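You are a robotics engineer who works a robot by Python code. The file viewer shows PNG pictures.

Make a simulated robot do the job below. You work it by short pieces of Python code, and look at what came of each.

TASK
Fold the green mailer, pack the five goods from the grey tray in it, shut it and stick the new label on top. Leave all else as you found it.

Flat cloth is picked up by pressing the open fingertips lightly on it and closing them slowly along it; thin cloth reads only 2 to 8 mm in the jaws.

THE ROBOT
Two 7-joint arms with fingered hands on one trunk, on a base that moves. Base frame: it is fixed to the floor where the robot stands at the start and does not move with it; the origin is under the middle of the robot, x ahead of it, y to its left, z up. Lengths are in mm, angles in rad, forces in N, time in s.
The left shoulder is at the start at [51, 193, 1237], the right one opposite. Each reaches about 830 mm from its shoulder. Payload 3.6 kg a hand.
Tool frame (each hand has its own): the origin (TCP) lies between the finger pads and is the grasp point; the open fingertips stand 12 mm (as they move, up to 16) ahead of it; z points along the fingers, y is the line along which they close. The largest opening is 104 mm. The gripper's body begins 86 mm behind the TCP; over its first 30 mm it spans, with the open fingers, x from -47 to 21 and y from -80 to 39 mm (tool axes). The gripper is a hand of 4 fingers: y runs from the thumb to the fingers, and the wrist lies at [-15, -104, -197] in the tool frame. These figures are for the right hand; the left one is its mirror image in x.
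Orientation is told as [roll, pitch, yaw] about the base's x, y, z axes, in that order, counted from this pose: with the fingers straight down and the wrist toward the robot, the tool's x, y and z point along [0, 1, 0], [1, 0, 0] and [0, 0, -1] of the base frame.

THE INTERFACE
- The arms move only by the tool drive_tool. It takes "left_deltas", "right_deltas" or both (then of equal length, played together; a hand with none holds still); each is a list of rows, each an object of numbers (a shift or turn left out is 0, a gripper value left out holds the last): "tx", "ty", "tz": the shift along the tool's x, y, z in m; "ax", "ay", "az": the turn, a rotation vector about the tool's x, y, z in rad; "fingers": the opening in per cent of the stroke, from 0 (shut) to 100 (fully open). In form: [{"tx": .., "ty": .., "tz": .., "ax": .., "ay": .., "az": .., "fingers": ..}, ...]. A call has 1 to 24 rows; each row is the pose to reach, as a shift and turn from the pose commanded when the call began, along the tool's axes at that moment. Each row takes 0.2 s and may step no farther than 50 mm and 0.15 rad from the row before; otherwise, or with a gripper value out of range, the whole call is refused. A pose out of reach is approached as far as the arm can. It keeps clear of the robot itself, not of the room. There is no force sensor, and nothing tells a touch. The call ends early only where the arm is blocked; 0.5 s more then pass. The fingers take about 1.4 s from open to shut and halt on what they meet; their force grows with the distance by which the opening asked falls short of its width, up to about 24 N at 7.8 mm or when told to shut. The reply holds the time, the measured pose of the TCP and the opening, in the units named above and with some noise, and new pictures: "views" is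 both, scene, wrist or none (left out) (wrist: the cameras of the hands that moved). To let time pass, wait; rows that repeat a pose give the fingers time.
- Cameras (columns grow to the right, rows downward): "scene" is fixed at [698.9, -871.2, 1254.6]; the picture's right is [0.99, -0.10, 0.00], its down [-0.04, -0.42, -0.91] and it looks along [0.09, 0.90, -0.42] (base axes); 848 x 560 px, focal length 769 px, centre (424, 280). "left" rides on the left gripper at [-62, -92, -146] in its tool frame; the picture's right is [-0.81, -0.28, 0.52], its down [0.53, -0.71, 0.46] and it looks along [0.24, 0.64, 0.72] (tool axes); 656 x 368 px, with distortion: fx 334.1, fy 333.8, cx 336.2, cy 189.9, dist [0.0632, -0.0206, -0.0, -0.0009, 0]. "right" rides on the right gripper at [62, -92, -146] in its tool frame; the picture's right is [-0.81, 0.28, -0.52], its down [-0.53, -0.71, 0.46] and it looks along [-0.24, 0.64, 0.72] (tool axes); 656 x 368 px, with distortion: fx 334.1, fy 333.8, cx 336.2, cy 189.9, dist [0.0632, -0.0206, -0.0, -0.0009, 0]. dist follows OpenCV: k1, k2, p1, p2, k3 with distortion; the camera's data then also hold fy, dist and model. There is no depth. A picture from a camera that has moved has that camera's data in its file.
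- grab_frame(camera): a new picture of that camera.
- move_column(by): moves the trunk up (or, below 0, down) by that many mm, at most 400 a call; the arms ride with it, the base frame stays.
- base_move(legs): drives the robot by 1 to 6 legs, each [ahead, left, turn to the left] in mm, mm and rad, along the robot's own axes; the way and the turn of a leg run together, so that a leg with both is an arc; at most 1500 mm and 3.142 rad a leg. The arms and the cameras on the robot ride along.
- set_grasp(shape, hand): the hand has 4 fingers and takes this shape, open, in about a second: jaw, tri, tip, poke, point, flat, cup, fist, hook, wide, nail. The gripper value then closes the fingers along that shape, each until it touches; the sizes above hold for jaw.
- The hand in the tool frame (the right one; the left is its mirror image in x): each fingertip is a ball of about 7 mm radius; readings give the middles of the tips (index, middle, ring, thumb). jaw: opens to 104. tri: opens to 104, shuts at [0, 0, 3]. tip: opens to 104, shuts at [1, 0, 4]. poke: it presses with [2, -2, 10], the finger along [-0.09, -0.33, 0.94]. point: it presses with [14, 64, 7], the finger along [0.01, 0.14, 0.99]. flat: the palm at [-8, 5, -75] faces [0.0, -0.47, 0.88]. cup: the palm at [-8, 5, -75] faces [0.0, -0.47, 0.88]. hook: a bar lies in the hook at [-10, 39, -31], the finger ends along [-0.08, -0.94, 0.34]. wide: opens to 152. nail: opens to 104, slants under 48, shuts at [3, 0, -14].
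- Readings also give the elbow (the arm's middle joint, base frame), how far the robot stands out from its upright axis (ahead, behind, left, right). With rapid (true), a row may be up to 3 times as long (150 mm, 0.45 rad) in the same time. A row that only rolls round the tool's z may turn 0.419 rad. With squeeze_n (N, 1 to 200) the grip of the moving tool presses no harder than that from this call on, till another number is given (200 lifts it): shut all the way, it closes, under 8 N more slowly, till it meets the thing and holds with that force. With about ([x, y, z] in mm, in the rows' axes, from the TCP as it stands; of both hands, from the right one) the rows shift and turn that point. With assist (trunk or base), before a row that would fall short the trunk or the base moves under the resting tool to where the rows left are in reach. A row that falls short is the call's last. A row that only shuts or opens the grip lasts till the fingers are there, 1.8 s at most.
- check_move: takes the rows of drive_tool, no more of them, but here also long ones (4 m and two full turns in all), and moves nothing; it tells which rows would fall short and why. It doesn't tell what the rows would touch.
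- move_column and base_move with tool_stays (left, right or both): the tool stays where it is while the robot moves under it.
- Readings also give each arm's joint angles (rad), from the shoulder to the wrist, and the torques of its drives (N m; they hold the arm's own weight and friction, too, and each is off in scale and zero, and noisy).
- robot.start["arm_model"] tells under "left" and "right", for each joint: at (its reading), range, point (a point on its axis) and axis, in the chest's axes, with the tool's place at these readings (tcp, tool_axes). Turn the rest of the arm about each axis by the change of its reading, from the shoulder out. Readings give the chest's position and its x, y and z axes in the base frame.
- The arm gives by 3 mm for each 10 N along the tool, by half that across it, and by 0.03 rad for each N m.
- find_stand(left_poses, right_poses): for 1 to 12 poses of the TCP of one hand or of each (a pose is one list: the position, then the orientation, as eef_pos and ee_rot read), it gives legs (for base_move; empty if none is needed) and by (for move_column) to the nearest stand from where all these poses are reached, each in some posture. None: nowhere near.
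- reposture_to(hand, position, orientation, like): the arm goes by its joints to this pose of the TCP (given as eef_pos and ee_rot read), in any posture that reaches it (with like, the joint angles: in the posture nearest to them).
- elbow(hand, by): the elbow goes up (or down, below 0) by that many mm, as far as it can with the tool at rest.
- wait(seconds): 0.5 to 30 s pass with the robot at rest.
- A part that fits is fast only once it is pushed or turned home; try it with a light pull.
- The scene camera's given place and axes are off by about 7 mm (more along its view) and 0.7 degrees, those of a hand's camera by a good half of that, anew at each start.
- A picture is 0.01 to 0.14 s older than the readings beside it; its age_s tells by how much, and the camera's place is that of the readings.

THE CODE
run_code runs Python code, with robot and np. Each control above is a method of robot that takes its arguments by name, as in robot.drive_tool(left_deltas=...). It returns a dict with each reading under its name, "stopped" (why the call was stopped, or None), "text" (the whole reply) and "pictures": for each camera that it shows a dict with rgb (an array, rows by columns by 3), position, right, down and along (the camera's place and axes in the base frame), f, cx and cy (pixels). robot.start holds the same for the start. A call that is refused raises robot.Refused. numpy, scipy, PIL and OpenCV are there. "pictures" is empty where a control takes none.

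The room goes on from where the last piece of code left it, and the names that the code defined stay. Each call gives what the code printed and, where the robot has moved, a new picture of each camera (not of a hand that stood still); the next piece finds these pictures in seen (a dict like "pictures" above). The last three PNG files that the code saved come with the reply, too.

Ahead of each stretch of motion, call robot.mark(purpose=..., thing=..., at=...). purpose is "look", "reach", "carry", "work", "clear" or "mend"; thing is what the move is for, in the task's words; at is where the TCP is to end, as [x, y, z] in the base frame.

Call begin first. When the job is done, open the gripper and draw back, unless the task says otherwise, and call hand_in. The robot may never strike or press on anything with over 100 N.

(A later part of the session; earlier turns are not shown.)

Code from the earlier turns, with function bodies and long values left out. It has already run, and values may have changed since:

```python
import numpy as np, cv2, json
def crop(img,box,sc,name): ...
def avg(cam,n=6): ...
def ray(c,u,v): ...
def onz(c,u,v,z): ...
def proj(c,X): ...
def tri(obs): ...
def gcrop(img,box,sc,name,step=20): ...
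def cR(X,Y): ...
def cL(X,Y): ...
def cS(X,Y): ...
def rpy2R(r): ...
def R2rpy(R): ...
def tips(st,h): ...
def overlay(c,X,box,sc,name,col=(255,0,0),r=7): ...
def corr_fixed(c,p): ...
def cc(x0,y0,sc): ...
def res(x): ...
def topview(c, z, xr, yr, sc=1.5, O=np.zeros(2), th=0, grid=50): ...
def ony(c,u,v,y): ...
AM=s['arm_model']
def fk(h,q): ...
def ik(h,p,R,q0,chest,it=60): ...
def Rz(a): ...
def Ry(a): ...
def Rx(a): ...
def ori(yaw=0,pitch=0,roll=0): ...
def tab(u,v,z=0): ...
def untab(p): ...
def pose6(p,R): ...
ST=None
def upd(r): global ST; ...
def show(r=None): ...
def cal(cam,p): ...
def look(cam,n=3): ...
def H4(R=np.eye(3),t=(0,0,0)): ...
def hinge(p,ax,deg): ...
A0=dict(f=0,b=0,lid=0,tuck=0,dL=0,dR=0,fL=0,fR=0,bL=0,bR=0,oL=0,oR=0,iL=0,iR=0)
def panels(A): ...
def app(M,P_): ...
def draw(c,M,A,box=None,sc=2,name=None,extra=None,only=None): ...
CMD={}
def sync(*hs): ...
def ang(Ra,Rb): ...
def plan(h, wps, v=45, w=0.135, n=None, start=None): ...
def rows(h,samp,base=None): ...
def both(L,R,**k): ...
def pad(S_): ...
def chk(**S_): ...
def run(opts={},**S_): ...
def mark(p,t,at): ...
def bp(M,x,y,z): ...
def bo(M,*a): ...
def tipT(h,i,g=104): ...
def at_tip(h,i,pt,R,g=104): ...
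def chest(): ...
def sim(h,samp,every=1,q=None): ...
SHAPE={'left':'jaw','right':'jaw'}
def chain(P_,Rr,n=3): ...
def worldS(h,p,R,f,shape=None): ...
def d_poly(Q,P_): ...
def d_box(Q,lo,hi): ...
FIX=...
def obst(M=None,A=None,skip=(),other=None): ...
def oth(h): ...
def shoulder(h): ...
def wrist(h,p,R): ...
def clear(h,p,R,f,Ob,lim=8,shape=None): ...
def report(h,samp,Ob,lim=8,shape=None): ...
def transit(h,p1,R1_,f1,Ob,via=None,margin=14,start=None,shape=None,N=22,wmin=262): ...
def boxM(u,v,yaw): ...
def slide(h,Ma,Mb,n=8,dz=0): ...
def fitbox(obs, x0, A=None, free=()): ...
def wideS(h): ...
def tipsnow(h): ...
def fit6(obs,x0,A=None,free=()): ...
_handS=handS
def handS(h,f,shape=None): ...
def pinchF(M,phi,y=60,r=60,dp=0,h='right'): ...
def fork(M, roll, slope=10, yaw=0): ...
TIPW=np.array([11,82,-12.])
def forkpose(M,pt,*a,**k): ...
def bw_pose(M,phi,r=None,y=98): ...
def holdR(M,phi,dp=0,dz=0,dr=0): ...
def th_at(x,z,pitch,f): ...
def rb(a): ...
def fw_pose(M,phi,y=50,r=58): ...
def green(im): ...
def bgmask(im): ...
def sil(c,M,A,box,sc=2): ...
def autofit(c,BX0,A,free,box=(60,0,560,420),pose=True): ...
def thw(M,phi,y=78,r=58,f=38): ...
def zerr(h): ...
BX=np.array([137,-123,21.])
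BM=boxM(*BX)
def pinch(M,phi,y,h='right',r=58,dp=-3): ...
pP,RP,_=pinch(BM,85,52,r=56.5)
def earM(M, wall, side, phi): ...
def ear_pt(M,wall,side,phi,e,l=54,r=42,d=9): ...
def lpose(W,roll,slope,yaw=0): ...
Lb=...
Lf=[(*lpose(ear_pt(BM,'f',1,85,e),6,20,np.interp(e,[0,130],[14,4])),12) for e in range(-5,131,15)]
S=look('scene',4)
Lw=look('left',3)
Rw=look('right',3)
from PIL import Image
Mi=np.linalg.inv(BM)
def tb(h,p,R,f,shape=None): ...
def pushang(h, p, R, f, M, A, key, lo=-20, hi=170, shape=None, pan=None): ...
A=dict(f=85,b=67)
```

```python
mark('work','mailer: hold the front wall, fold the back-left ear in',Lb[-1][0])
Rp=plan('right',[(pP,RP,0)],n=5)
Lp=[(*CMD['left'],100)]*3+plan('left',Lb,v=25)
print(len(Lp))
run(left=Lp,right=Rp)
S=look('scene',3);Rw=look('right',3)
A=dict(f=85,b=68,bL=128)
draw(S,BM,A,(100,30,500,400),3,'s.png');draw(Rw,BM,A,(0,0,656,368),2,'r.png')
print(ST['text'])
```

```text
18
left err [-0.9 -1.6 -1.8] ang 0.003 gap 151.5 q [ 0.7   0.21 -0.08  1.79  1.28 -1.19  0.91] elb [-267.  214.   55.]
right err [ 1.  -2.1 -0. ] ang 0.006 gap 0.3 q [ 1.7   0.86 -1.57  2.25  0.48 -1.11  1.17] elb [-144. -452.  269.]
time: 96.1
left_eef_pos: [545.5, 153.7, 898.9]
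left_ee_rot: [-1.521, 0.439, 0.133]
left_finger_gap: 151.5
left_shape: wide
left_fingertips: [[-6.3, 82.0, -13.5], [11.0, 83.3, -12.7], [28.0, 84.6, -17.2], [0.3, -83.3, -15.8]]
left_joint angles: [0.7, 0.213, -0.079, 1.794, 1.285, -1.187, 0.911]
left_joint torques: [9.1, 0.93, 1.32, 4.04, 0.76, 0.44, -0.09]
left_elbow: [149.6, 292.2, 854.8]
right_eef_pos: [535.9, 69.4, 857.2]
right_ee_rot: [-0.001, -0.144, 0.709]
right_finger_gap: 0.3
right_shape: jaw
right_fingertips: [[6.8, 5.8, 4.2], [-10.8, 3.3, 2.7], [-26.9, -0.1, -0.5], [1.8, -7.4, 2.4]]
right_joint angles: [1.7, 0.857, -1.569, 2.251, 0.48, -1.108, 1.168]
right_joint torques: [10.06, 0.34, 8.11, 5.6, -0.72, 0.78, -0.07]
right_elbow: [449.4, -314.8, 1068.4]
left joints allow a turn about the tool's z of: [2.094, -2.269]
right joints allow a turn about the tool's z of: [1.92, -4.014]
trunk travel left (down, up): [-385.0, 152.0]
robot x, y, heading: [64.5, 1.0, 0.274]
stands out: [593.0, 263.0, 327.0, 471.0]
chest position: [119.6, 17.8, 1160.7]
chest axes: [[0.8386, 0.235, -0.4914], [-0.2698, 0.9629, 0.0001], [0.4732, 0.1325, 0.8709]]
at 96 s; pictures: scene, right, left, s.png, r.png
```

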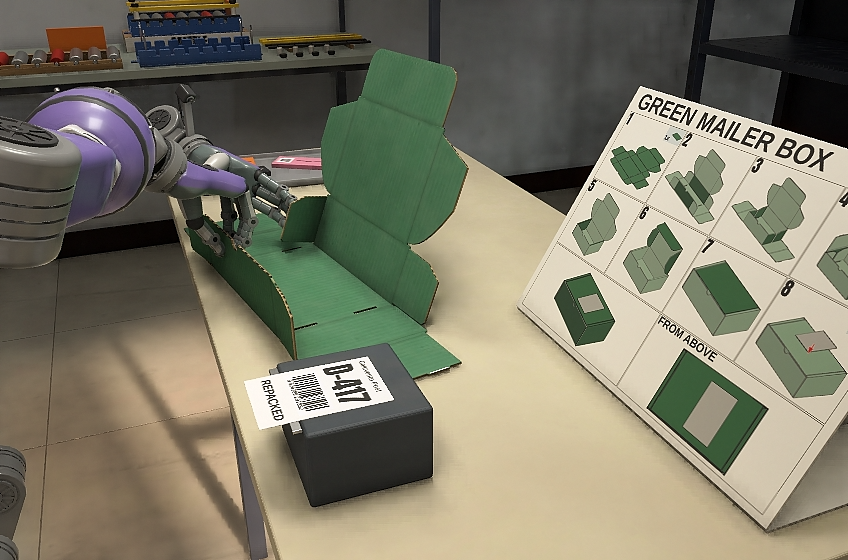

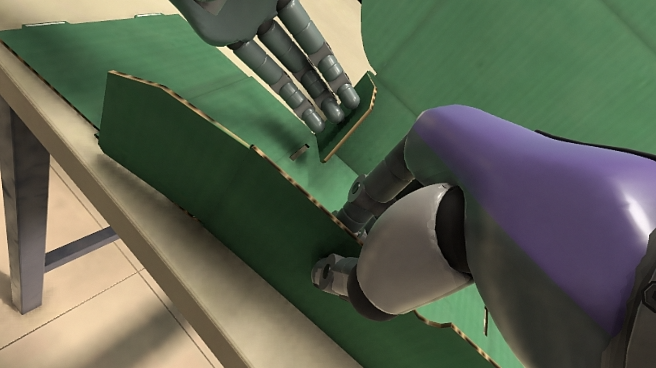

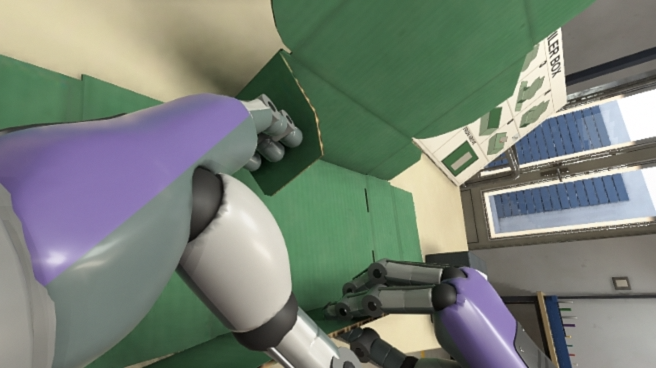

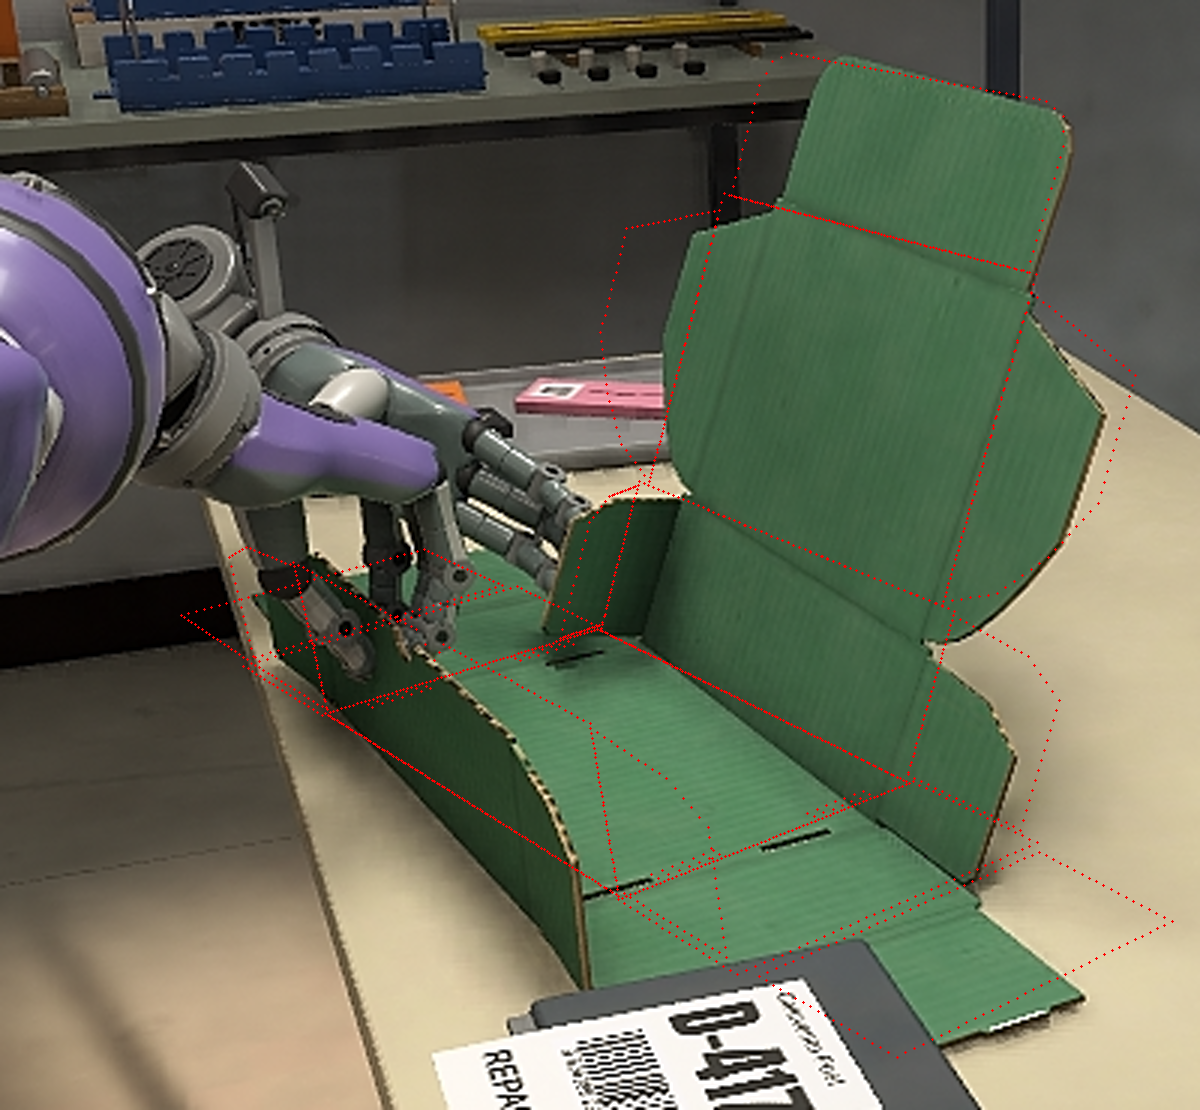

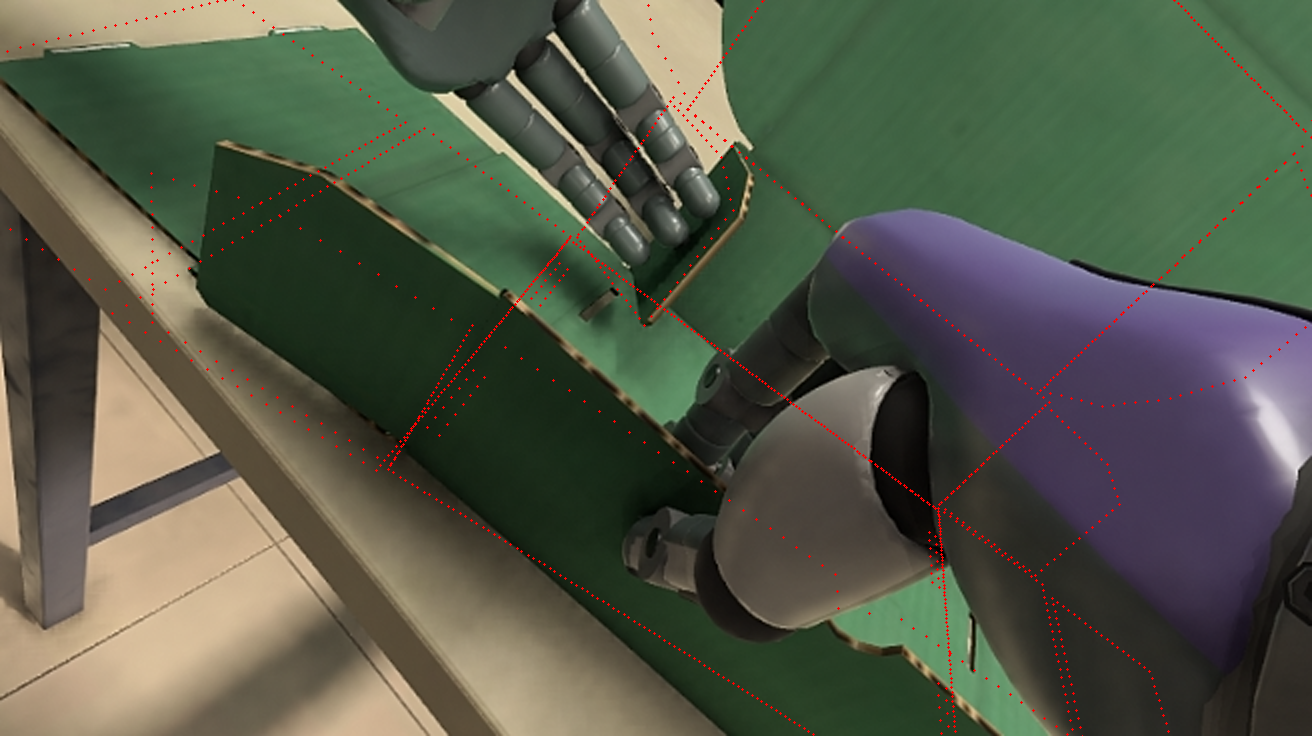

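```python
Lw=look('left',3)
cs=cc(100,30,3);cr=cc(0,0,2);cl=cc(0,0,1)
obs=[(S,cs(1085,997),'iR',2),(S,cs(978,906),'oR',2),(S,cs(1104,411),'dR',4),(S,cs(1030,292),'lid',1),(S,cs(693,235),'dL',4),(S,cs(1016,755),'bR',2),(S,cs(972,883),'bR',1),
(Rw,cr(358,30),'iL',2),(Rw,cr(503,153),'oL',2),(Rw,cr(218,142),'fL',2),(Rw,cr(648,323),'bL',1),(Rw,cr(740,143),'bL',4),(Rw,cr(507,293),'fL',4),(S,cs(547,632),'bL',1),(Lw,cl(270,196),'bL',1),(Lw,cl(324,153),'bL',2),(Lw,cl(282,51),'bL',4)]
x=fitbox(obs,[137,-135,9],dict(f=85,b=66,bL=105),('f','b','bL','lid','fL'))
x6,M6=fit6(obs,[137,-135,9],dict(f=85,b=66,bL=105),('f','b','bL','lid','fL'))
print(FIX)
print(untab(app(boxM(*x[:3]),np.array([[-71,-285,0],[71,-285,0.]]))))
```

```text
[ 129.  -139.2   10.3   90.5   68.2  112.4    2.8   -8.8] res [ 1.3  2.2  2.2 -0.6 -0.1  2.  -1.5  3.7  0.5 -0.1  0.1  0.7 -0.5  2.1
  0.2  0.4  1.1  1.   0.5  1.2 -1.4  2.5 -3.2  1.5 -0.7 -1.1  0.8  0.9
 -1.1  0.3 -0.7 -1.4 -3.1 -0.3]
[ 1.283e+02 -1.400e+02  1.020e+01  1.800e+00 -3.000e-01 -1.000e-01
  9.040e+01  6.790e+01  1.113e+02  2.300e+00 -8.400e+00] res [ 1.   0.5  1.8 -2.   0.2  0.2 -1.1  2.1  0.7 -1.  -0.3 -0.9 -0.8  0.6
  0.5 -0.5  1.8  0.2  0.2  0.5 -1.3  0.9 -1.8  0.5 -0.7 -1.  -0.4 -0.5
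  0.5  1.3  1.4 -0.7 -0.4 -0.1]
{'table': ((0, -900, -30), (590, 500, 0)), 'printer': ((5, -565, 0), (152, -440, 78)), 'tray': ((52, 248, 0), (520, 465, 18)), 'board': ((365, -730, 0), (560, -300, 330))}
Traceback (most recent call last):
  File "code76", line 8, in <module>
    print(untab(app(boxM(*x[:3]),np.array([[-71,-285,0],[71,-285,0.]]))))
          ~~~~~^^^^^^^^^^^^^^^^^^^^^^^^^^^^^^^^^^^^^^^^^^^^^^^^^^^^^^^^^
  File "code9", line 4, in untab
    def untab(p): return Rz(-TA)@(np.array(p,float)-T0)
                         ~~~~~~~^^~~~~~~~~~~~~~~~~~~~~~
ValueError: matmul: Input operand 1 has a mismatch in its core dimension 0, with gufunc signature (n?,k),(k,m?)->(n?,m?) (size 2 is different from 3)
at 96 s; pictures: none, as the robot has not moved
```

```python
BXc=np.array([129,-139.2,10.3]);BMc=boxM(*BXc)
BX=np.array([103,-105,21.]);BM=boxM(*BX);Mi=np.linalg.inv(BM)
def mapM(M1,M0,s): T=M1@np.linalg.inv(M0);return (app(T,s[0])[0],T[:3,:3]@s[1],*s[2:])
def touch(h,p,R,f,W,n,gap=0,shape=None):
    # shift p along n until the hand just touches polygon W
    for it in range(6):
        Q,r,lab=worldS(h,p+n*25,R,f,shape);ts=np.arange(0,60,.5)
        for t in ts:
            d=d_poly(Q-n*t,W)-r
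            if d.min()<gap: return p+n*(25-t),lab[d.argmin()]
        return p,None
def earwp(h,M,wall,side,phi,e,R,l=58,r=42,f=100,tipT_=None):
    key=wall+('L' if side>0 else 'R');W=app(M,panels({wall:phi,key:e})[key])
    a=ear_pt(M,wall,side,phi,e,l,r,9);n=ear_pt(M,wall,side,phi,e,l,r,10)-a
    p,lab=touch(h,a-R@(TIPW if tipT_ is None else tipT_),R,f,W,n);return (p,R,f,14),lab
Lf=[]
for e in (-28,-5,15,35,55,75,95,115,132):
    R=fork(BM,np.interp(e,[0,130],[-4,-4]),20,np.interp(e,[-10,130],[22,14]))
    w,lab=earwp('left',BM,'f',1,88,e,R,l=60);Lf.append(w)
    print(e,lab,tb('left',*w[:3]).tolist(),clear('left',*w[:3],obst(BM,dict(f=88,b=67,bL=56),skip=('fL',),other=worldS('right',*pinch(BM,87,52,r=56.5))),8))
pP2,RP2,_=mapM(BM,boxM(137,-123,21),(pP,RP,0))
print('W',np.linalg.norm(wrist('right',pP2,RP2)-shoulder('right')))
st=mapM(BM,BMc,(*CMD['left'],100))
Ob=obst(BM,dict(f=88,b=67,bL=112,fL=-9),other=worldS('right',pP2,RP2,0))
p1=st[0]+BM[:3,:3]@np.array([-25,45,8.])
Ob2=obst(BM,dict(f=88,b=67,bL=90,fL=-9),skip=('bL',),other=worldS('right',pP2,RP2,0))
tr=transit('left',*Lf[0][:3],Ob2,via=(-30,60,10),start=(p1,st[1],100))
Lp=plan('left',[(p1,st[1],100)]+tr,v=42,start=st)
report('left',Lp,Ob2)
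n=len(Lp);k=min(n,6)
Ms=[boxM(*(BXc+(BX-BXc)*np.clip((i)/k,0,1))) for i in range(n)]
Lp=[mapM(M,BM,s) for M,s in zip(Ms,Lp)]
Rp=[(*CMD['right'],0)]+plan('right',[(pP2,RP2,0)],n=k)
chk(left=Lp,right=Rp)
sim('left',Lp+[w[:3] for w in Lf],3)
```

```text
-28 f1_6 [[-123.0, 156.0, 57.0], [-122.0, 163.0, 41.0], [-123.0, 170.0, 25.0], [-277.0, 210.0, 80.0]] W224 
-5 f0_7 [[-95.0, 172.0, 58.0], [-94.0, 178.0, 42.0], [-95.0, 185.0, 26.0], [-249.0, 226.0, 81.0]] W238 
15 f0_9 [[-71.0, 174.0, 59.0], [-71.0, 180.0, 43.0], [-71.0, 187.0, 27.0], [-224.0, 231.0, 82.0]] W253 
35 f0_9 [[-52.0, 169.0, 59.0], [-51.0, 175.0, 43.0], [-52.0, 183.0, 28.0], [-203.0, 229.0, 83.0]] W267 
55 f0_9 [[-35.0, 158.0, 60.0], [-34.0, 164.0, 44.0], [-34.0, 172.0, 29.0], [-185.0, 221.0, 83.0]] W280 
75 f0_9 [[-22.0, 141.0, 60.0], [-21.0, 147.0, 44.0], [-21.0, 155.0, 29.0], [-171.0, 207.0, 84.0]] W290 
95 f0_9 [[-16.0, 120.0, 60.0], [-15.0, 126.0, 45.0], [-15.0, 134.0, 29.0], [-164.0, 189.0, 84.0]] W298 
115 f0_9 [[-17.0, 98.0, 60.0], [-16.0, 104.0, 45.0], [-16.0, 112.0, 29.0], [-164.0, 170.0, 84.0]] W301 
132 f0_9 [[-25.0, 80.0, 60.0], [-24.0, 87.0, 44.0], [-24.0, 94.0, 29.0], [-170.0, 155.0, 84.0]] W300 
W 236.8162252488869
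left transit worst 0.1
   1 [  2.  21. 107.] W308 
   2 [-31.  33. 102.] W291 
   3 [-68.  40.  95.] W272 
   4 [-104.   47.   88.] W257 
   5 [-139.   45.   75.] W254 
   6 [-157.   18.   62.] W246 
   7 [-149.  -19.   62.] W224 
7 rows: every row is in reach
left fingertips at the last pose, as now bent (base frame): [[399.0, 138.0, 856.0], [396.0, 141.0, 840.0], [392.0, 149.0, 825.0], [244.0, 87.0, 880.0]]
right fingertips at the last pose, as now bent (base frame): [[498.0, 87.0, 853.0], [507.0, 72.0, 854.0], [515.0, 57.0, 857.0], [491.0, 75.0, 853.0]]
  1 [ 0.63  0.33 -0.06  1.89  1.38 -1.16  0.94] e0 m0.63 j4 elb [-289.  249.   61.] wr [-15. 213. 146.]
  4 [ 0.05  0.47  0.14  2.3   1.45 -0.93  0.75] e0 m0.21 j4 elb [-452.  295.   91.] wr [-170.  246.  136.]
  7 [-0.23  0.33 -0.07  2.5   1.04 -0.75  0.61] e0 m0.02 j4 elb [-532.  250.  114.] wr [-255.  168.  126.]
  10 [-0.08  0.5  -0.    2.4   1.21 -0.74  0.67] e0 m0.11 j4 elb [-482.  301.  109.] wr [-209.  207.  128.]
  13 [ 0.2   0.55 -0.11  2.25  1.24 -0.8   0.74] e0 m0.26 j4 elb [-407.  310.   87.] wr [-140.  205.  130.]
  16 [ 0.38  0.48 -0.29  2.19  1.1  -0.82  0.84] e0 m0.33 j4 elb [-363.  287.   69.] wr [-111.  156.  130.]
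at 96 s; pictures: scene
```

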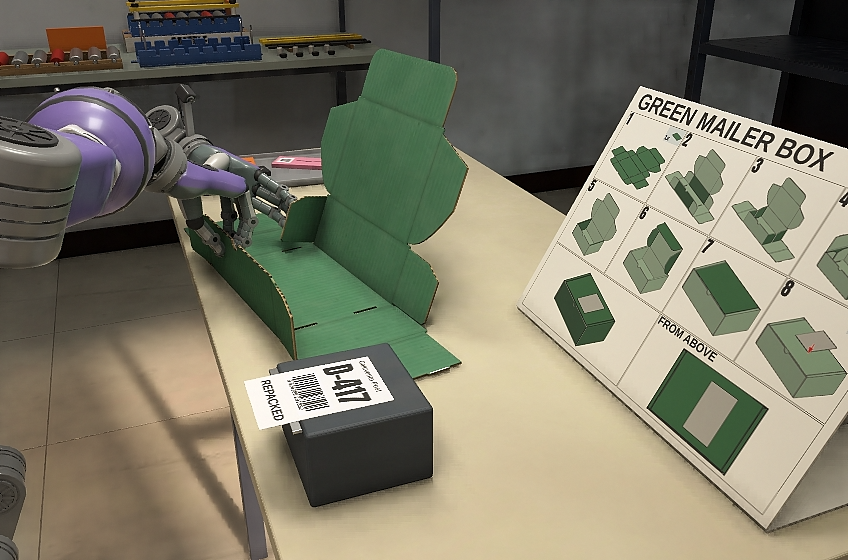

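```python
R=fork(BM,-4,20,13);w0,lab=earwp('left',BM,'f',1,88,-26,R,l=62)
tr=transit('left',*w0[:3],Ob2,via=(-30,60,10),start=(p1,st[1],100))
Lp=plan('left',[(p1,st[1],100)]+tr,v=36,start=st)
report('left',Lp,Ob2)
n=len(Lp);k=6
Ms=[boxM(*(BXc+(BX-BXc)*np.clip((i)/k,0,1))) for i in range(n)]
Lp=[mapM(M,BM,s) for M,s in zip(Ms,Lp)]
Rp=[(*CMD['right'],0)]+plan('right',[(pP2,RP2,0)],n=k)
mark('reach','mailer: front-left ear',Lp[-1][0])
run(left=Lp,right=Rp)
S=look('scene',3);Rw=look('right',3);Lw=look('left',3)
A=dict(f=88,b=67,bL=56,fL=-9)
draw(S,BM,A,(100,30,500,400),3,'s.png');draw(Rw,BM,A,(0,0,656,368),2,'r.png');draw(Lw,BM,A,(0,0,656,368),2,'l.png')
print(ST['right_fingertips'])
```

```text
left transit worst 0.1
   1 [  7.  17. 106.] W310 
   2 [-20.  31. 107.] W296 
   3 [-51.  37. 103.] W281 
   4 [-81.  45.  98.] W269 
   5 [-112.   52.   94.] W258 
   6 [-142.   47.   88.] W247 
   7 [-158.   24.   77.] W241 
   8 [-153.   -4.   62.] W246 
left err [-3.1  0.4 -1.6] ang 0.010 gap 151.1 q [-0.15  0.26  0.08  2.44  1.28 -1.04  0.42] elb [-516.  233.   97.]
right err [ 0.  -1.9 -1.2] ang 0.004 gap 0.3 q [ 1.66  0.82 -1.58  2.35  0.4  -1.23  1.24] elb [-142. -442.  253.]
[[6.8, 5.8, 4.2], [-10.8, 3.3, 2.7], [-27.2, 1.2, -1.2], [0.6, -7.1, 1.9]]
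at 98 s; pictures: scene, right, left, s.png, r.png, l.png
```

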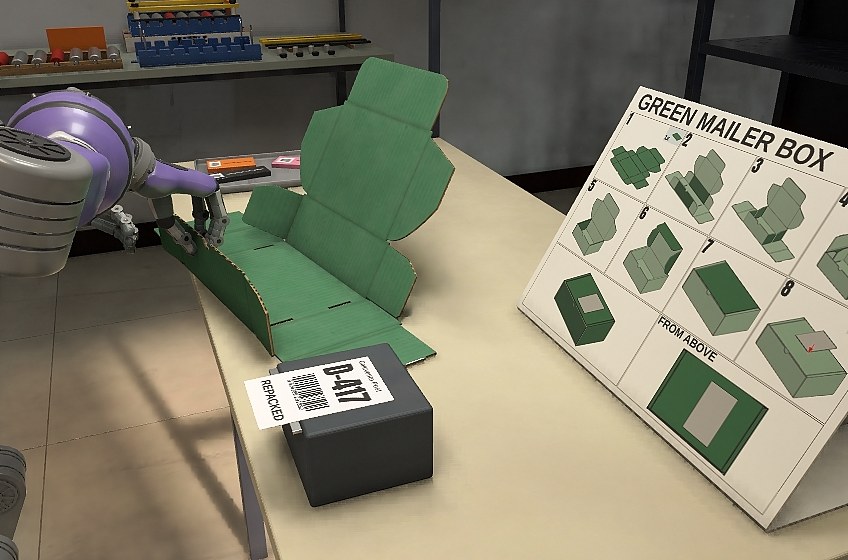

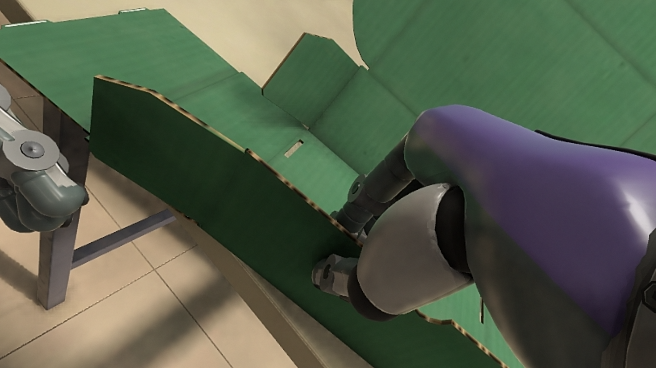

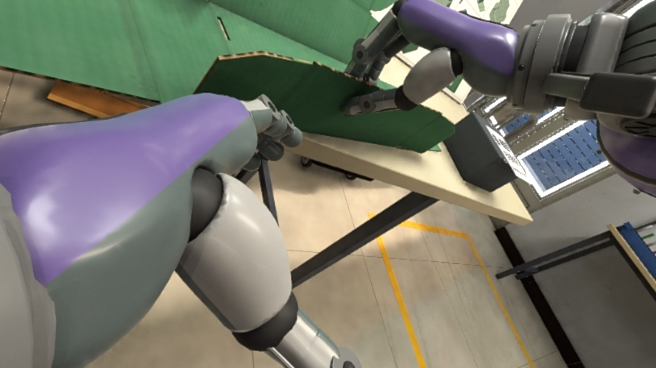

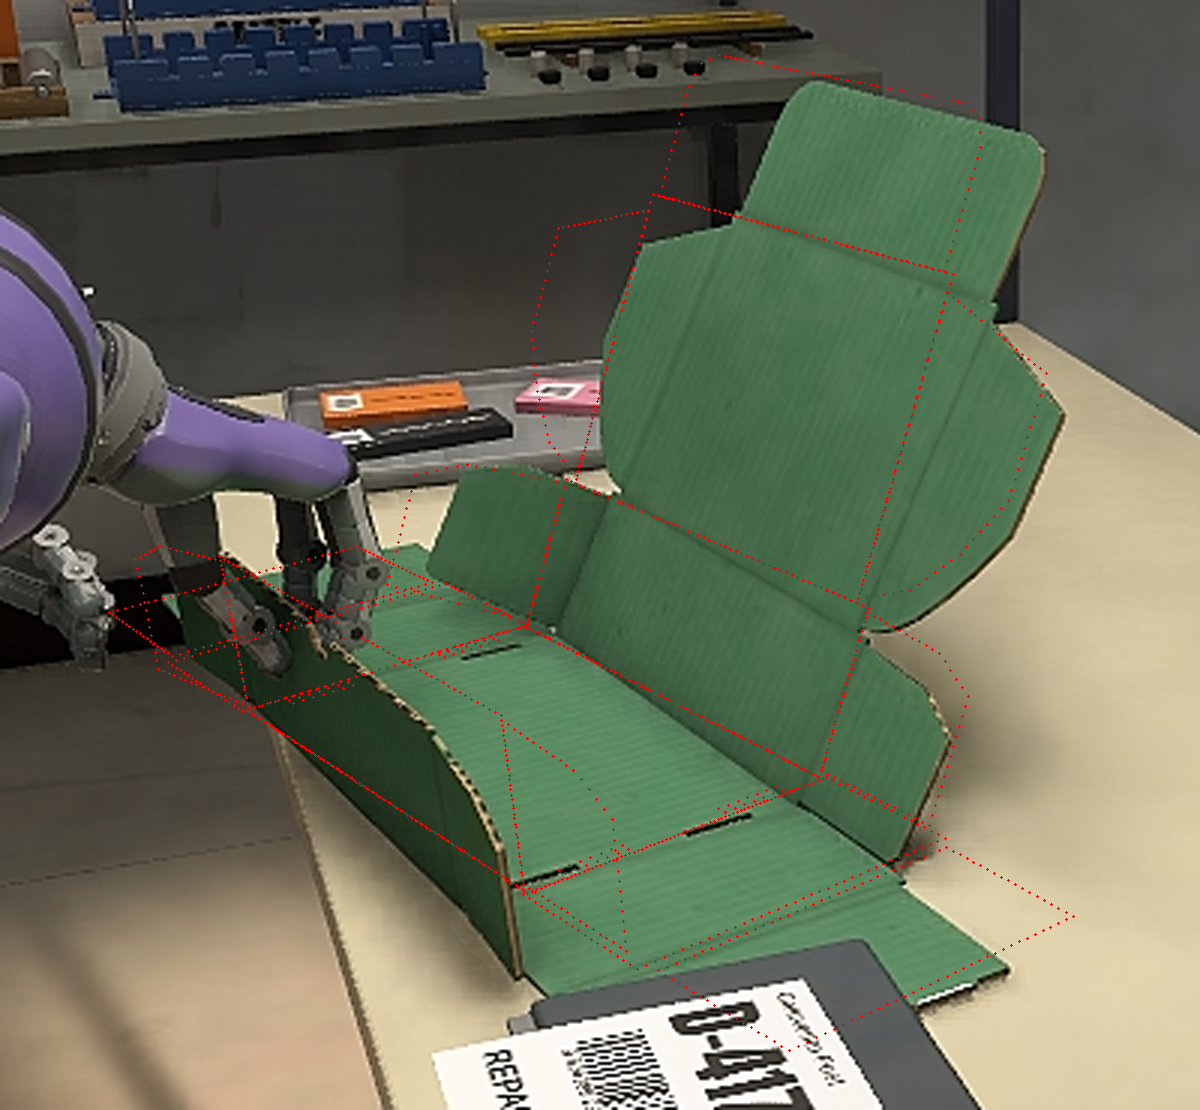

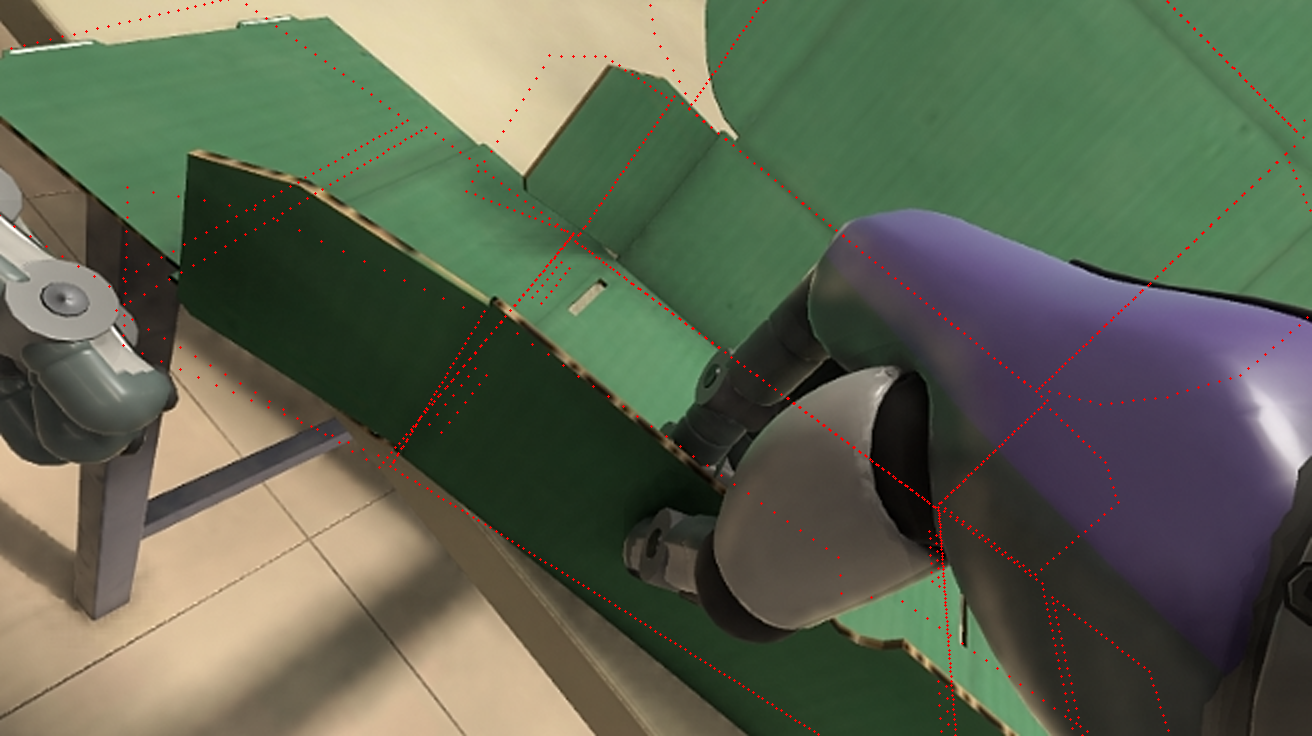

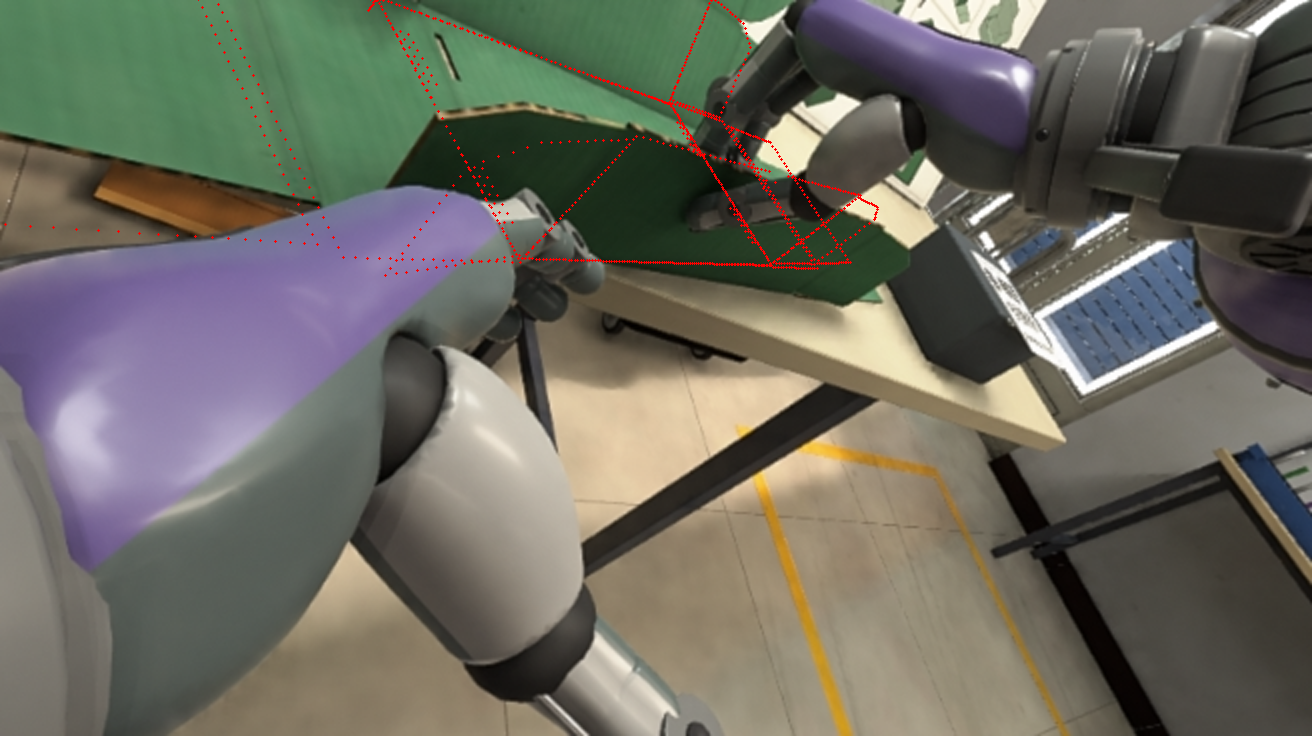

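```python
cs=cc(100,30,3);cr=cc(0,0,2);cl=cc(0,0,2)
obs=[(S,cs(1010,969),'iR',2),(S,cs(904,883),'oR',2),(S,cs(1064,412),'dR',4),(S,cs(996,306),'lid',1),(S,cs(643,245),'dL',4),(S,cs(948,740),'bR',2),(S,cs(902,860),'bR',1),
(Rw,cr(329,18),'iL',2),(Rw,cr(484,144),'oL',2),(Rw,cr(190,153),'fL',2),(Rw,cr(524,182),'bL',1),(Rw,cr(610,66),'bL',2),(Rw,cr(722,133),'bL',4),(Rw,cr(495,302),'fL',4),(S,cs(426,570),'bL',1),(S,cs(464,475),'bL',2),(Lw,cl(440,115),'fL',2),(Lw,cl(635,127),'fL',4),(S,cs(520,977),'fR',1),(S,cs(502,853),'fR',2)]
x=fitbox(obs,[100,-120,12],dict(f=88,b=60,bL=40),('f','b','bL','lid','fL','fR'))
x6,M6=fit6(obs,[100,-120,12],dict(f=88,b=60,bL=40),('f','b','bL','lid','fL','fR'))
```

```text
[  98.2 -116.5   13.4   86.9   60.7   54.8    2.2   -7.1   -8.1] res [ 2.1  1.4  1.7 -0.7  0.5  1.5 -1.6  1.5  0.1 -0.   1.3 -0.3 -2.1  2.3
 -0.7  0.8  0.5  0.7  1.4  0.3 -2.4  2.   0.7 -0.  -2.1  0.7 -1.6 -0.2
  0.5  1.2  2.  -2.2 -0.9  2.1 -5.1 -0.   1.2  3.7  0.   0.4]
[ 9.710e+01 -1.177e+02  1.330e+01  2.100e+00  2.000e-01 -1.000e-01
  8.610e+01  6.130e+01  5.430e+01  9.000e-01 -6.600e+00 -7.100e+00] res [ 1.3  0.4  1.  -1.7  0.7  0.4 -1.1  0.6  0.4 -0.5  0.3 -1.5 -2.8  1.3
 -0.2  0.4  1.4  0.5  0.9 -1.5 -2.1  1.8  1.1 -0.8 -0.6  0.2 -1.1 -0.4
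 -0.1  0.8  1.2 -2.8  1.9  1.3 -1.9  0.1  1.   2.1 -0.7 -1.2]
at 98 s; pictures: none, as the robot has not moved
```

```python
BX=np.array([98,-117,13.4]);BM=boxM(*BX);Mi=np.linalg.inv(BM)
print('pinch at',app(Mi,CMD['right'][0]).round())
Lf=[]
A=dict(f=88,b=61,bL=55)
for e in (-10,10,30,50,70,90,110,131):
    R=fork(BM,-6,20,np.interp(e,[-10,130],[22,16]))
    w,lab=earwp('left',BM,'f',1,88,e,R,l=61);Lf.append(w)
    print(e,lab,tb('left',*w[:3]).tolist(),clear('left',*w[:3],obst(BM,A,skip=('fL',),other=oth('right')),8))
Lp=plan('left',[(*w[:3],18) for w in Lf])
pR,RR=CMD['right']
Rp=plan('right',[(pR+[0,0,-3],RR,0)],n=2)
mark('work','mailer: fold the front-left ear in',Lp[-1][0])
run(left=Lp,right=Rp)
S=look('scene',3);Rw=look('right',3);Lw=look('left',3)
A=dict(f=88,b=61,bL=55,fL=130)
draw(S,BM,A,(100,30,500,400),3,'s.png');draw(Rw,BM,A,(0,0,656,368),2,'r.png')
print(ST['right_fingertips'],ST['right_joint torques'])
```

```text
pinch at [[-79.  51.  56.]]
-10 f0_6 [[-100.0, 171.0, 58.0], [-100.0, 177.0, 42.0], [-100.0, 185.0, 26.0], [-255.0, 226.0, 77.0]] W266 
10 f0_7 [[-77.0, 175.0, 58.0], [-76.0, 181.0, 43.0], [-76.0, 189.0, 27.0], [-230.0, 232.0, 78.0]] W284 
30 f0_9 [[-56.0, 171.0, 59.0], [-55.0, 178.0, 43.0], [-55.0, 185.0, 28.0], [-209.0, 231.0, 79.0]] W299 
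50 f0_9 [[-38.0, 162.0, 60.0], [-37.0, 168.0, 44.0], [-37.0, 176.0, 29.0], [-190.0, 223.0, 79.0]] W311 
70 f0_9 [[-24.0, 146.0, 60.0], [-23.0, 152.0, 44.0], [-23.0, 160.0, 29.0], [-175.0, 210.0, 80.0]] W321 
90 f0_9 [[-16.0, 125.0, 60.0], [-15.0, 132.0, 45.0], [-14.0, 139.0, 29.0], [-166.0, 192.0, 80.0]] W327 
110 f0_9 [[-15.0, 103.0, 60.0], [-14.0, 110.0, 45.0], [-14.0, 117.0, 29.0], [-164.0, 172.0, 80.0]] W329 
131 f0_9 [[-24.0, 81.0, 60.0], [-22.0, 87.0, 44.0], [-22.0, 95.0, 29.0], [-172.0, 152.0, 80.0]] W325 
left err [-1.6 -0.7 -1.9] ang 0.004 gap 151.9 q [ 0.4   0.28 -0.13  2.1   1.2  -1.11  0.58] elb [-358.  234.   47.]
right err [ 0.  -1.9  1.3] ang 0.008 gap 0.3 q [ 1.66  0.82 -1.58  2.35  0.4  -1.23  1.24] elb [-142. -440.  252.]
[[7.1, 5.9, 4.2], [-10.8, 3.3, 2.7], [-27.2, 1.2, -1.2], [0.6, -7.1, 1.9]] [7.67, 1.85, 4.9, 4.78, 0.13, 0.39, -0.14]
at 101 s; pictures: scene, left, s.png, r.png
```

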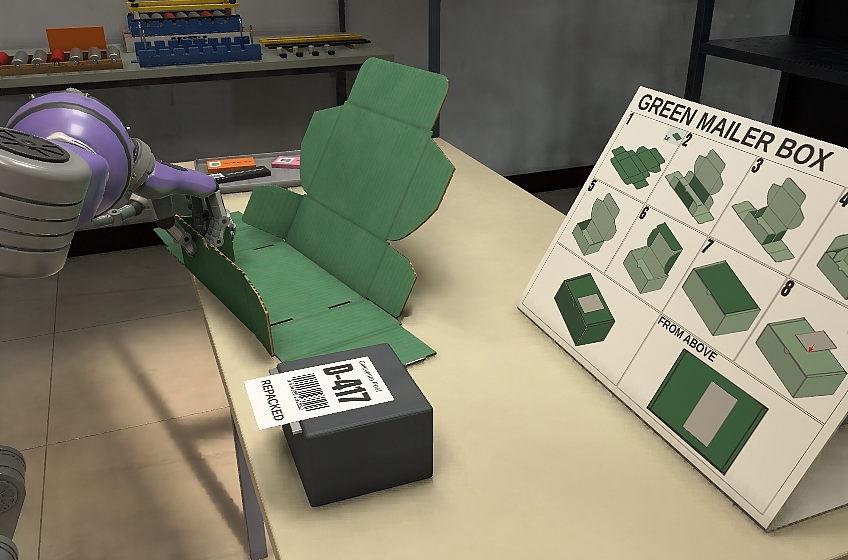

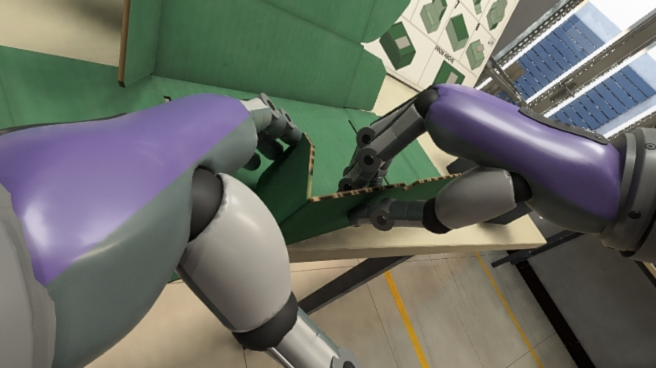

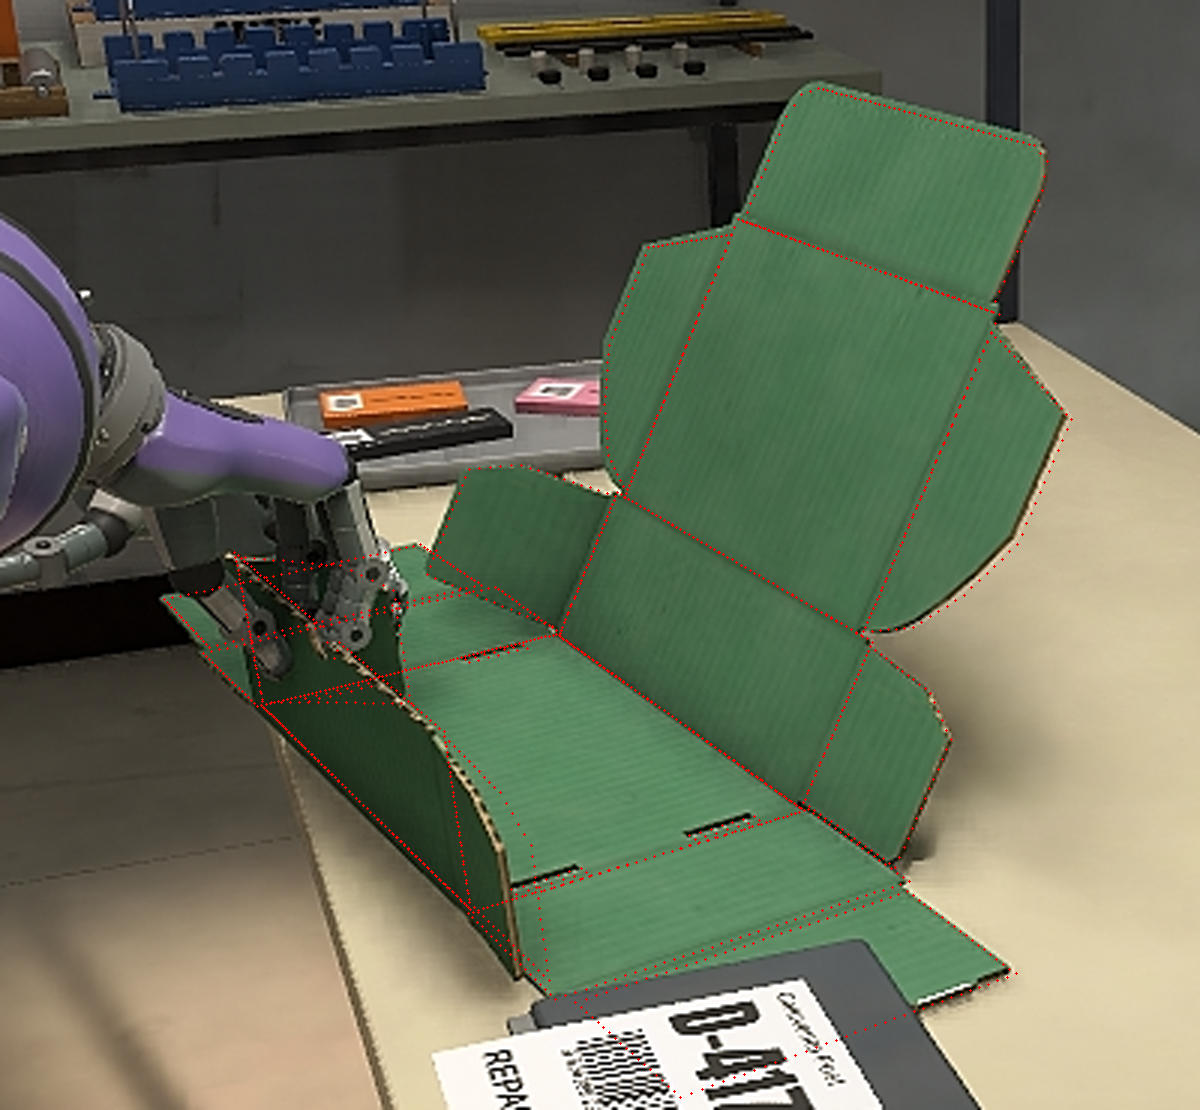

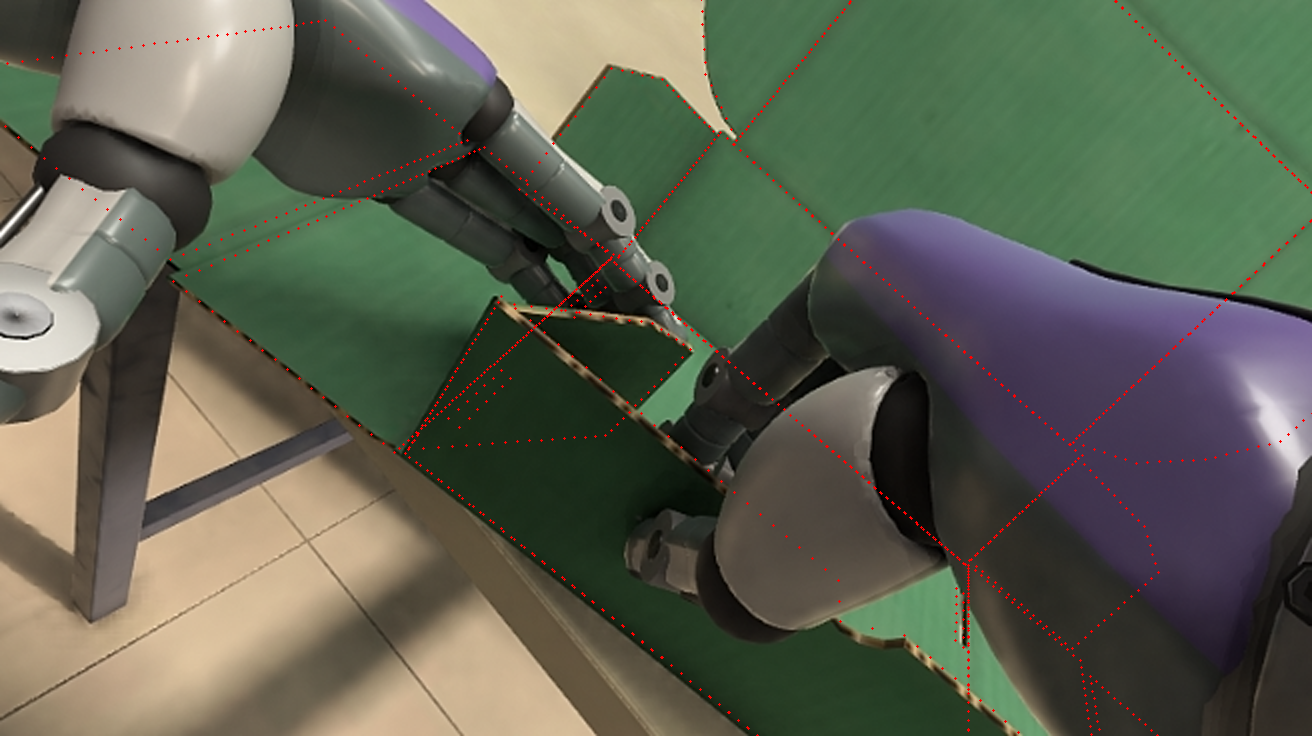

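```python
_handS_w=handS
def handS(h,f,shape=None):
    shape=shape or SHAPE[h]
    if shape!='wide': return _handS(h,f,shape)
    g=1.52*f
    if g<=104: return _handS(h,g/1.04,'jaw')
    a=(g-104)/48;S1,lab=_handS(h,100,'jaw');S2,_=_handS_w(h,100,'wide');return S1*(1-a)+S2*a,lab
def tipsT(h,f,shape=None):
    S_,lab=handS(h,f,shape);return S_[[9,19,29,39],:3]
print(tipsT('left',100),tipsT('left',50),tipsT('right',0))
def tb(h,p,R,f,shape=None): return app(Mi,tipsT(h,f,shape)@R.T+p).round().astype(int).tolist()
def ip(h,pt,R,f,i=0,M=None): return (bp(BM if M is None else M,*pt)-R@tipsT(h,f)[i],R,f)
def wallrot(s,dphi,M=None):
    M=BM if M is None else M
    T=M@hinge((-76,0,0),(0,1,0),dphi)@np.linalg.inv(M);return (app(T,s[0])[0],T[:3,:3]@s[1],*s[2:])
R0_=CMD['left'][1]
Ru=fork(BM,18,-4,36)
def fl(al,r,x,d=8.7,side=1):
    a=np.radians(al);return (x,side*(120+r*np.cos(a)+d*np.sin(a)),r*np.sin(a)-d*np.cos(a))
W1=[ip('left',(-13,125,63),R0_,100),ip('left',(-32,174,64),R0_,100),ip('left',(-85,188,58),fork(BM,8,8,28),100),ip('left',(-101,189,30),fork(BM,14,0,34),100),ip('left',(-98,188,-12),Ru,100),ip('left',(-71,188,-13),Ru,100)]
W2=[ip('left',fl(al,r,x),fork(BM,ro,sl,yw),100) for al,r,x,ro,sl,yw in ((8,68,-70,18,-4,36),(22,68,-68,18,-4,36),(38,68,-64,16,-4,34),(55,68,-56,12,-2,30),(72,68,-48,8,2,26),(90,68,-42,4,6,22))]
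Rr=wallrot((*CMD['right'],0),-11)
A=dict(f=76,b=61,bL=55,fL=65)
Ob=obst(BM,A,other=worldS('right',*Rr))
for w in plan('left',W1,v=18): print(tb('left',*w),clear('left',*w,Ob,8))
Ob=obst(BM,A,skip=('oL','iL','fL','bL'),other=worldS('right',*Rr))
for w in W2: print(tb('left',*w),pushang('left',*w,BM,A,'oL',hi=110,pan=['oL']),pushang('left',*w,BM,A,'oL',hi=110,pan=['iL']),clear('left',*w,Ob,10))
chk(left=plan('left',W1+W2,v=25))
sim('left',plan('left',W1+W2,v=25),2)
```

```text
[[ -6.   82.  -13.5]
 [ 11.   82.  -12. ]
 [ 28.   80.  -14. ]
 [ -0.  -83.  -15. ]] [[ -6.          45.           3.63461538]
 [ 11.          45.36538462   4.        ]
 [ 27.73076923  46.           0.        ]
 [ -0.         -46.           2.26923077]] [[  6.   7.   4.]
 [-11.   7.   4.]
 [-27.   8.   0.]
 [  0.  -8.   3.]]
[[-20, 97, 61], [-20, 102, 45], [-21, 111, 30], [-168, 168, 80]] W328 fL:f2_4 -6
[[-16, 114, 62], [-16, 119, 46], [-17, 127, 31], [-164, 184, 82]] W332 fL:f2_6 -2
[[-15, 130, 63], [-15, 135, 47], [-16, 143, 32], [-163, 200, 82]] W335 fL:f2_8 -5
[[-21, 146, 63], [-22, 150, 47], [-22, 159, 32], [-169, 216, 83]] W333 fL:f1_9 -5
[[-27, 161, 64], [-28, 166, 47], [-28, 175, 32], [-175, 232, 83]] W331 fL:f0_9 6
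[[-35, 175, 64], [-36, 179, 47], [-37, 188, 32], [-184, 243, 83]] W329 
[[-50, 179, 63], [-52, 182, 46], [-54, 189, 30], [-204, 237, 83]] W319 
[[-66, 183, 61], [-69, 185, 44], [-72, 190, 28], [-223, 231, 83]] W312 
[[-83, 187, 58], [-86, 187, 42], [-91, 191, 25], [-242, 224, 84]] W308 
[[-92, 188, 45], [-96, 186, 29], [-101, 188, 12], [-253, 217, 70]] W328 
[[-101, 189, 30], [-105, 185, 14], [-110, 185, -3], [-263, 211, 54]] W353 
[[-100, 189, 13], [-103, 184, -3], [-109, 183, -20], [-262, 209, 37]] W377 
[[-98, 188, -5], [-102, 183, -21], [-108, 181, -37], [-261, 207, 20]] W401 
[[-88, 188, -12], [-92, 183, -28], [-97, 181, -44], [-250, 207, 13]] W413 oL:f0_9 8
[[-71, 188, -13], [-75, 183, -29], [-80, 181, -45], [-233, 207, 12]] W417 table:f0_9 8, oL:f0_9 5, iL:f0_7 7
[[-70, 189, 1], [-74, 183, -15], [-79, 181, -31], [-232, 207, 26]] (np.float64(8.0), 'f0_9') (np.float64(5.0), 'f0_7') W404 table:f0_9 7
[[-68, 186, 17], [-72, 181, 2], [-77, 179, -15], [-230, 205, 43]] (np.float64(22.0), 'f0_9') (np.float64(17.0), 'f0_7') W389 table:f1_9 7
[[-64, 179, 35], [-67, 174, 19], [-72, 173, 3], [-226, 202, 56]] (np.float64(38.0), 'f0_9') (np.float64(30.0), 'f0_7') W376 table:f2_9 6
[[-56, 166, 51], [-59, 162, 34], [-63, 162, 18], [-217, 199, 67]] (np.float64(55.0), 'f0_9') (np.float64(45.0), 'f0_7') W363 table:f2_6 8
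[[-48, 149, 62], [-51, 147, 45], [-55, 149, 29], [-207, 192, 77]] (np.float64(72.0), 'f0_9') (np.float64(59.0), 'f0_7') W347 
[[-42, 129, 68], [-44, 128, 51], [-47, 132, 35], [-198, 182, 82]] (np.float64(91.0), 'f1_9') (np.float64(72.0), 'f0_6') W338 
16 rows: every row is in reach
left fingertips at the last pose, as now bent (base frame): [[491.0, 166.0, 867.0], [490.0, 164.0, 850.0], [487.0, 168.0, 834.0], [328.0, 135.0, 882.0]]
  1 [ 0.4   0.37 -0.1   2.1   1.29 -1.08  0.58] e0 m0.41 j4 elb [-357.  261.   58.] wr [-85. 191. 130.]
  3 [ 0.32  0.51 -0.02  2.12  1.46 -1.04  0.51] e0 m0.39 j4 elb [-378.  302.   78.] wr [-101.  235.  132.]
  5 [ 0.12  0.49  0.07  2.19  1.56 -0.94  0.44] e0 m0.33 j4 elb [-432.  301.   88.] wr [-148.  249.  115.]
  7 [-0.12  0.33  0.1   2.24  1.66 -0.81  0.33] e0 m0.27 j4 elb [-503.  254.   96.] wr [-215.  227.   80.]
  9 [-0.18  0.11  0.09  2.05  1.94 -0.86 -0.06] e0 m0.47 j4 elb [-530.  187.   95.] wr [-254.  199.    6.]
  11 [-0.08  0.04  0.11  1.83  2.03 -0.94 -0.17] e0 m0.44 j2 elb [-503.  167.   77.] wr [-240.  195.  -43.]
  13 [-0.07  0.08  0.09  1.96  1.97 -0.87 -0.02] e0 m0.49 j2 elb [-499.  180.   76.] wr [-221.  197.   -5.]
  15 [ 0.06  0.27 -0.    2.08  1.74 -0.81  0.23] e0 m0.43 j4 elb [-457.  235.   68.] wr [-170.  203.   53.]
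  16 [ 0.16  0.36 -0.07  2.1   1.61 -0.8   0.36] e0 m0.41 j4 elb [-426.  259.   67.] wr [-143.  198.   77.]
at 101 s; pictures: scene
```

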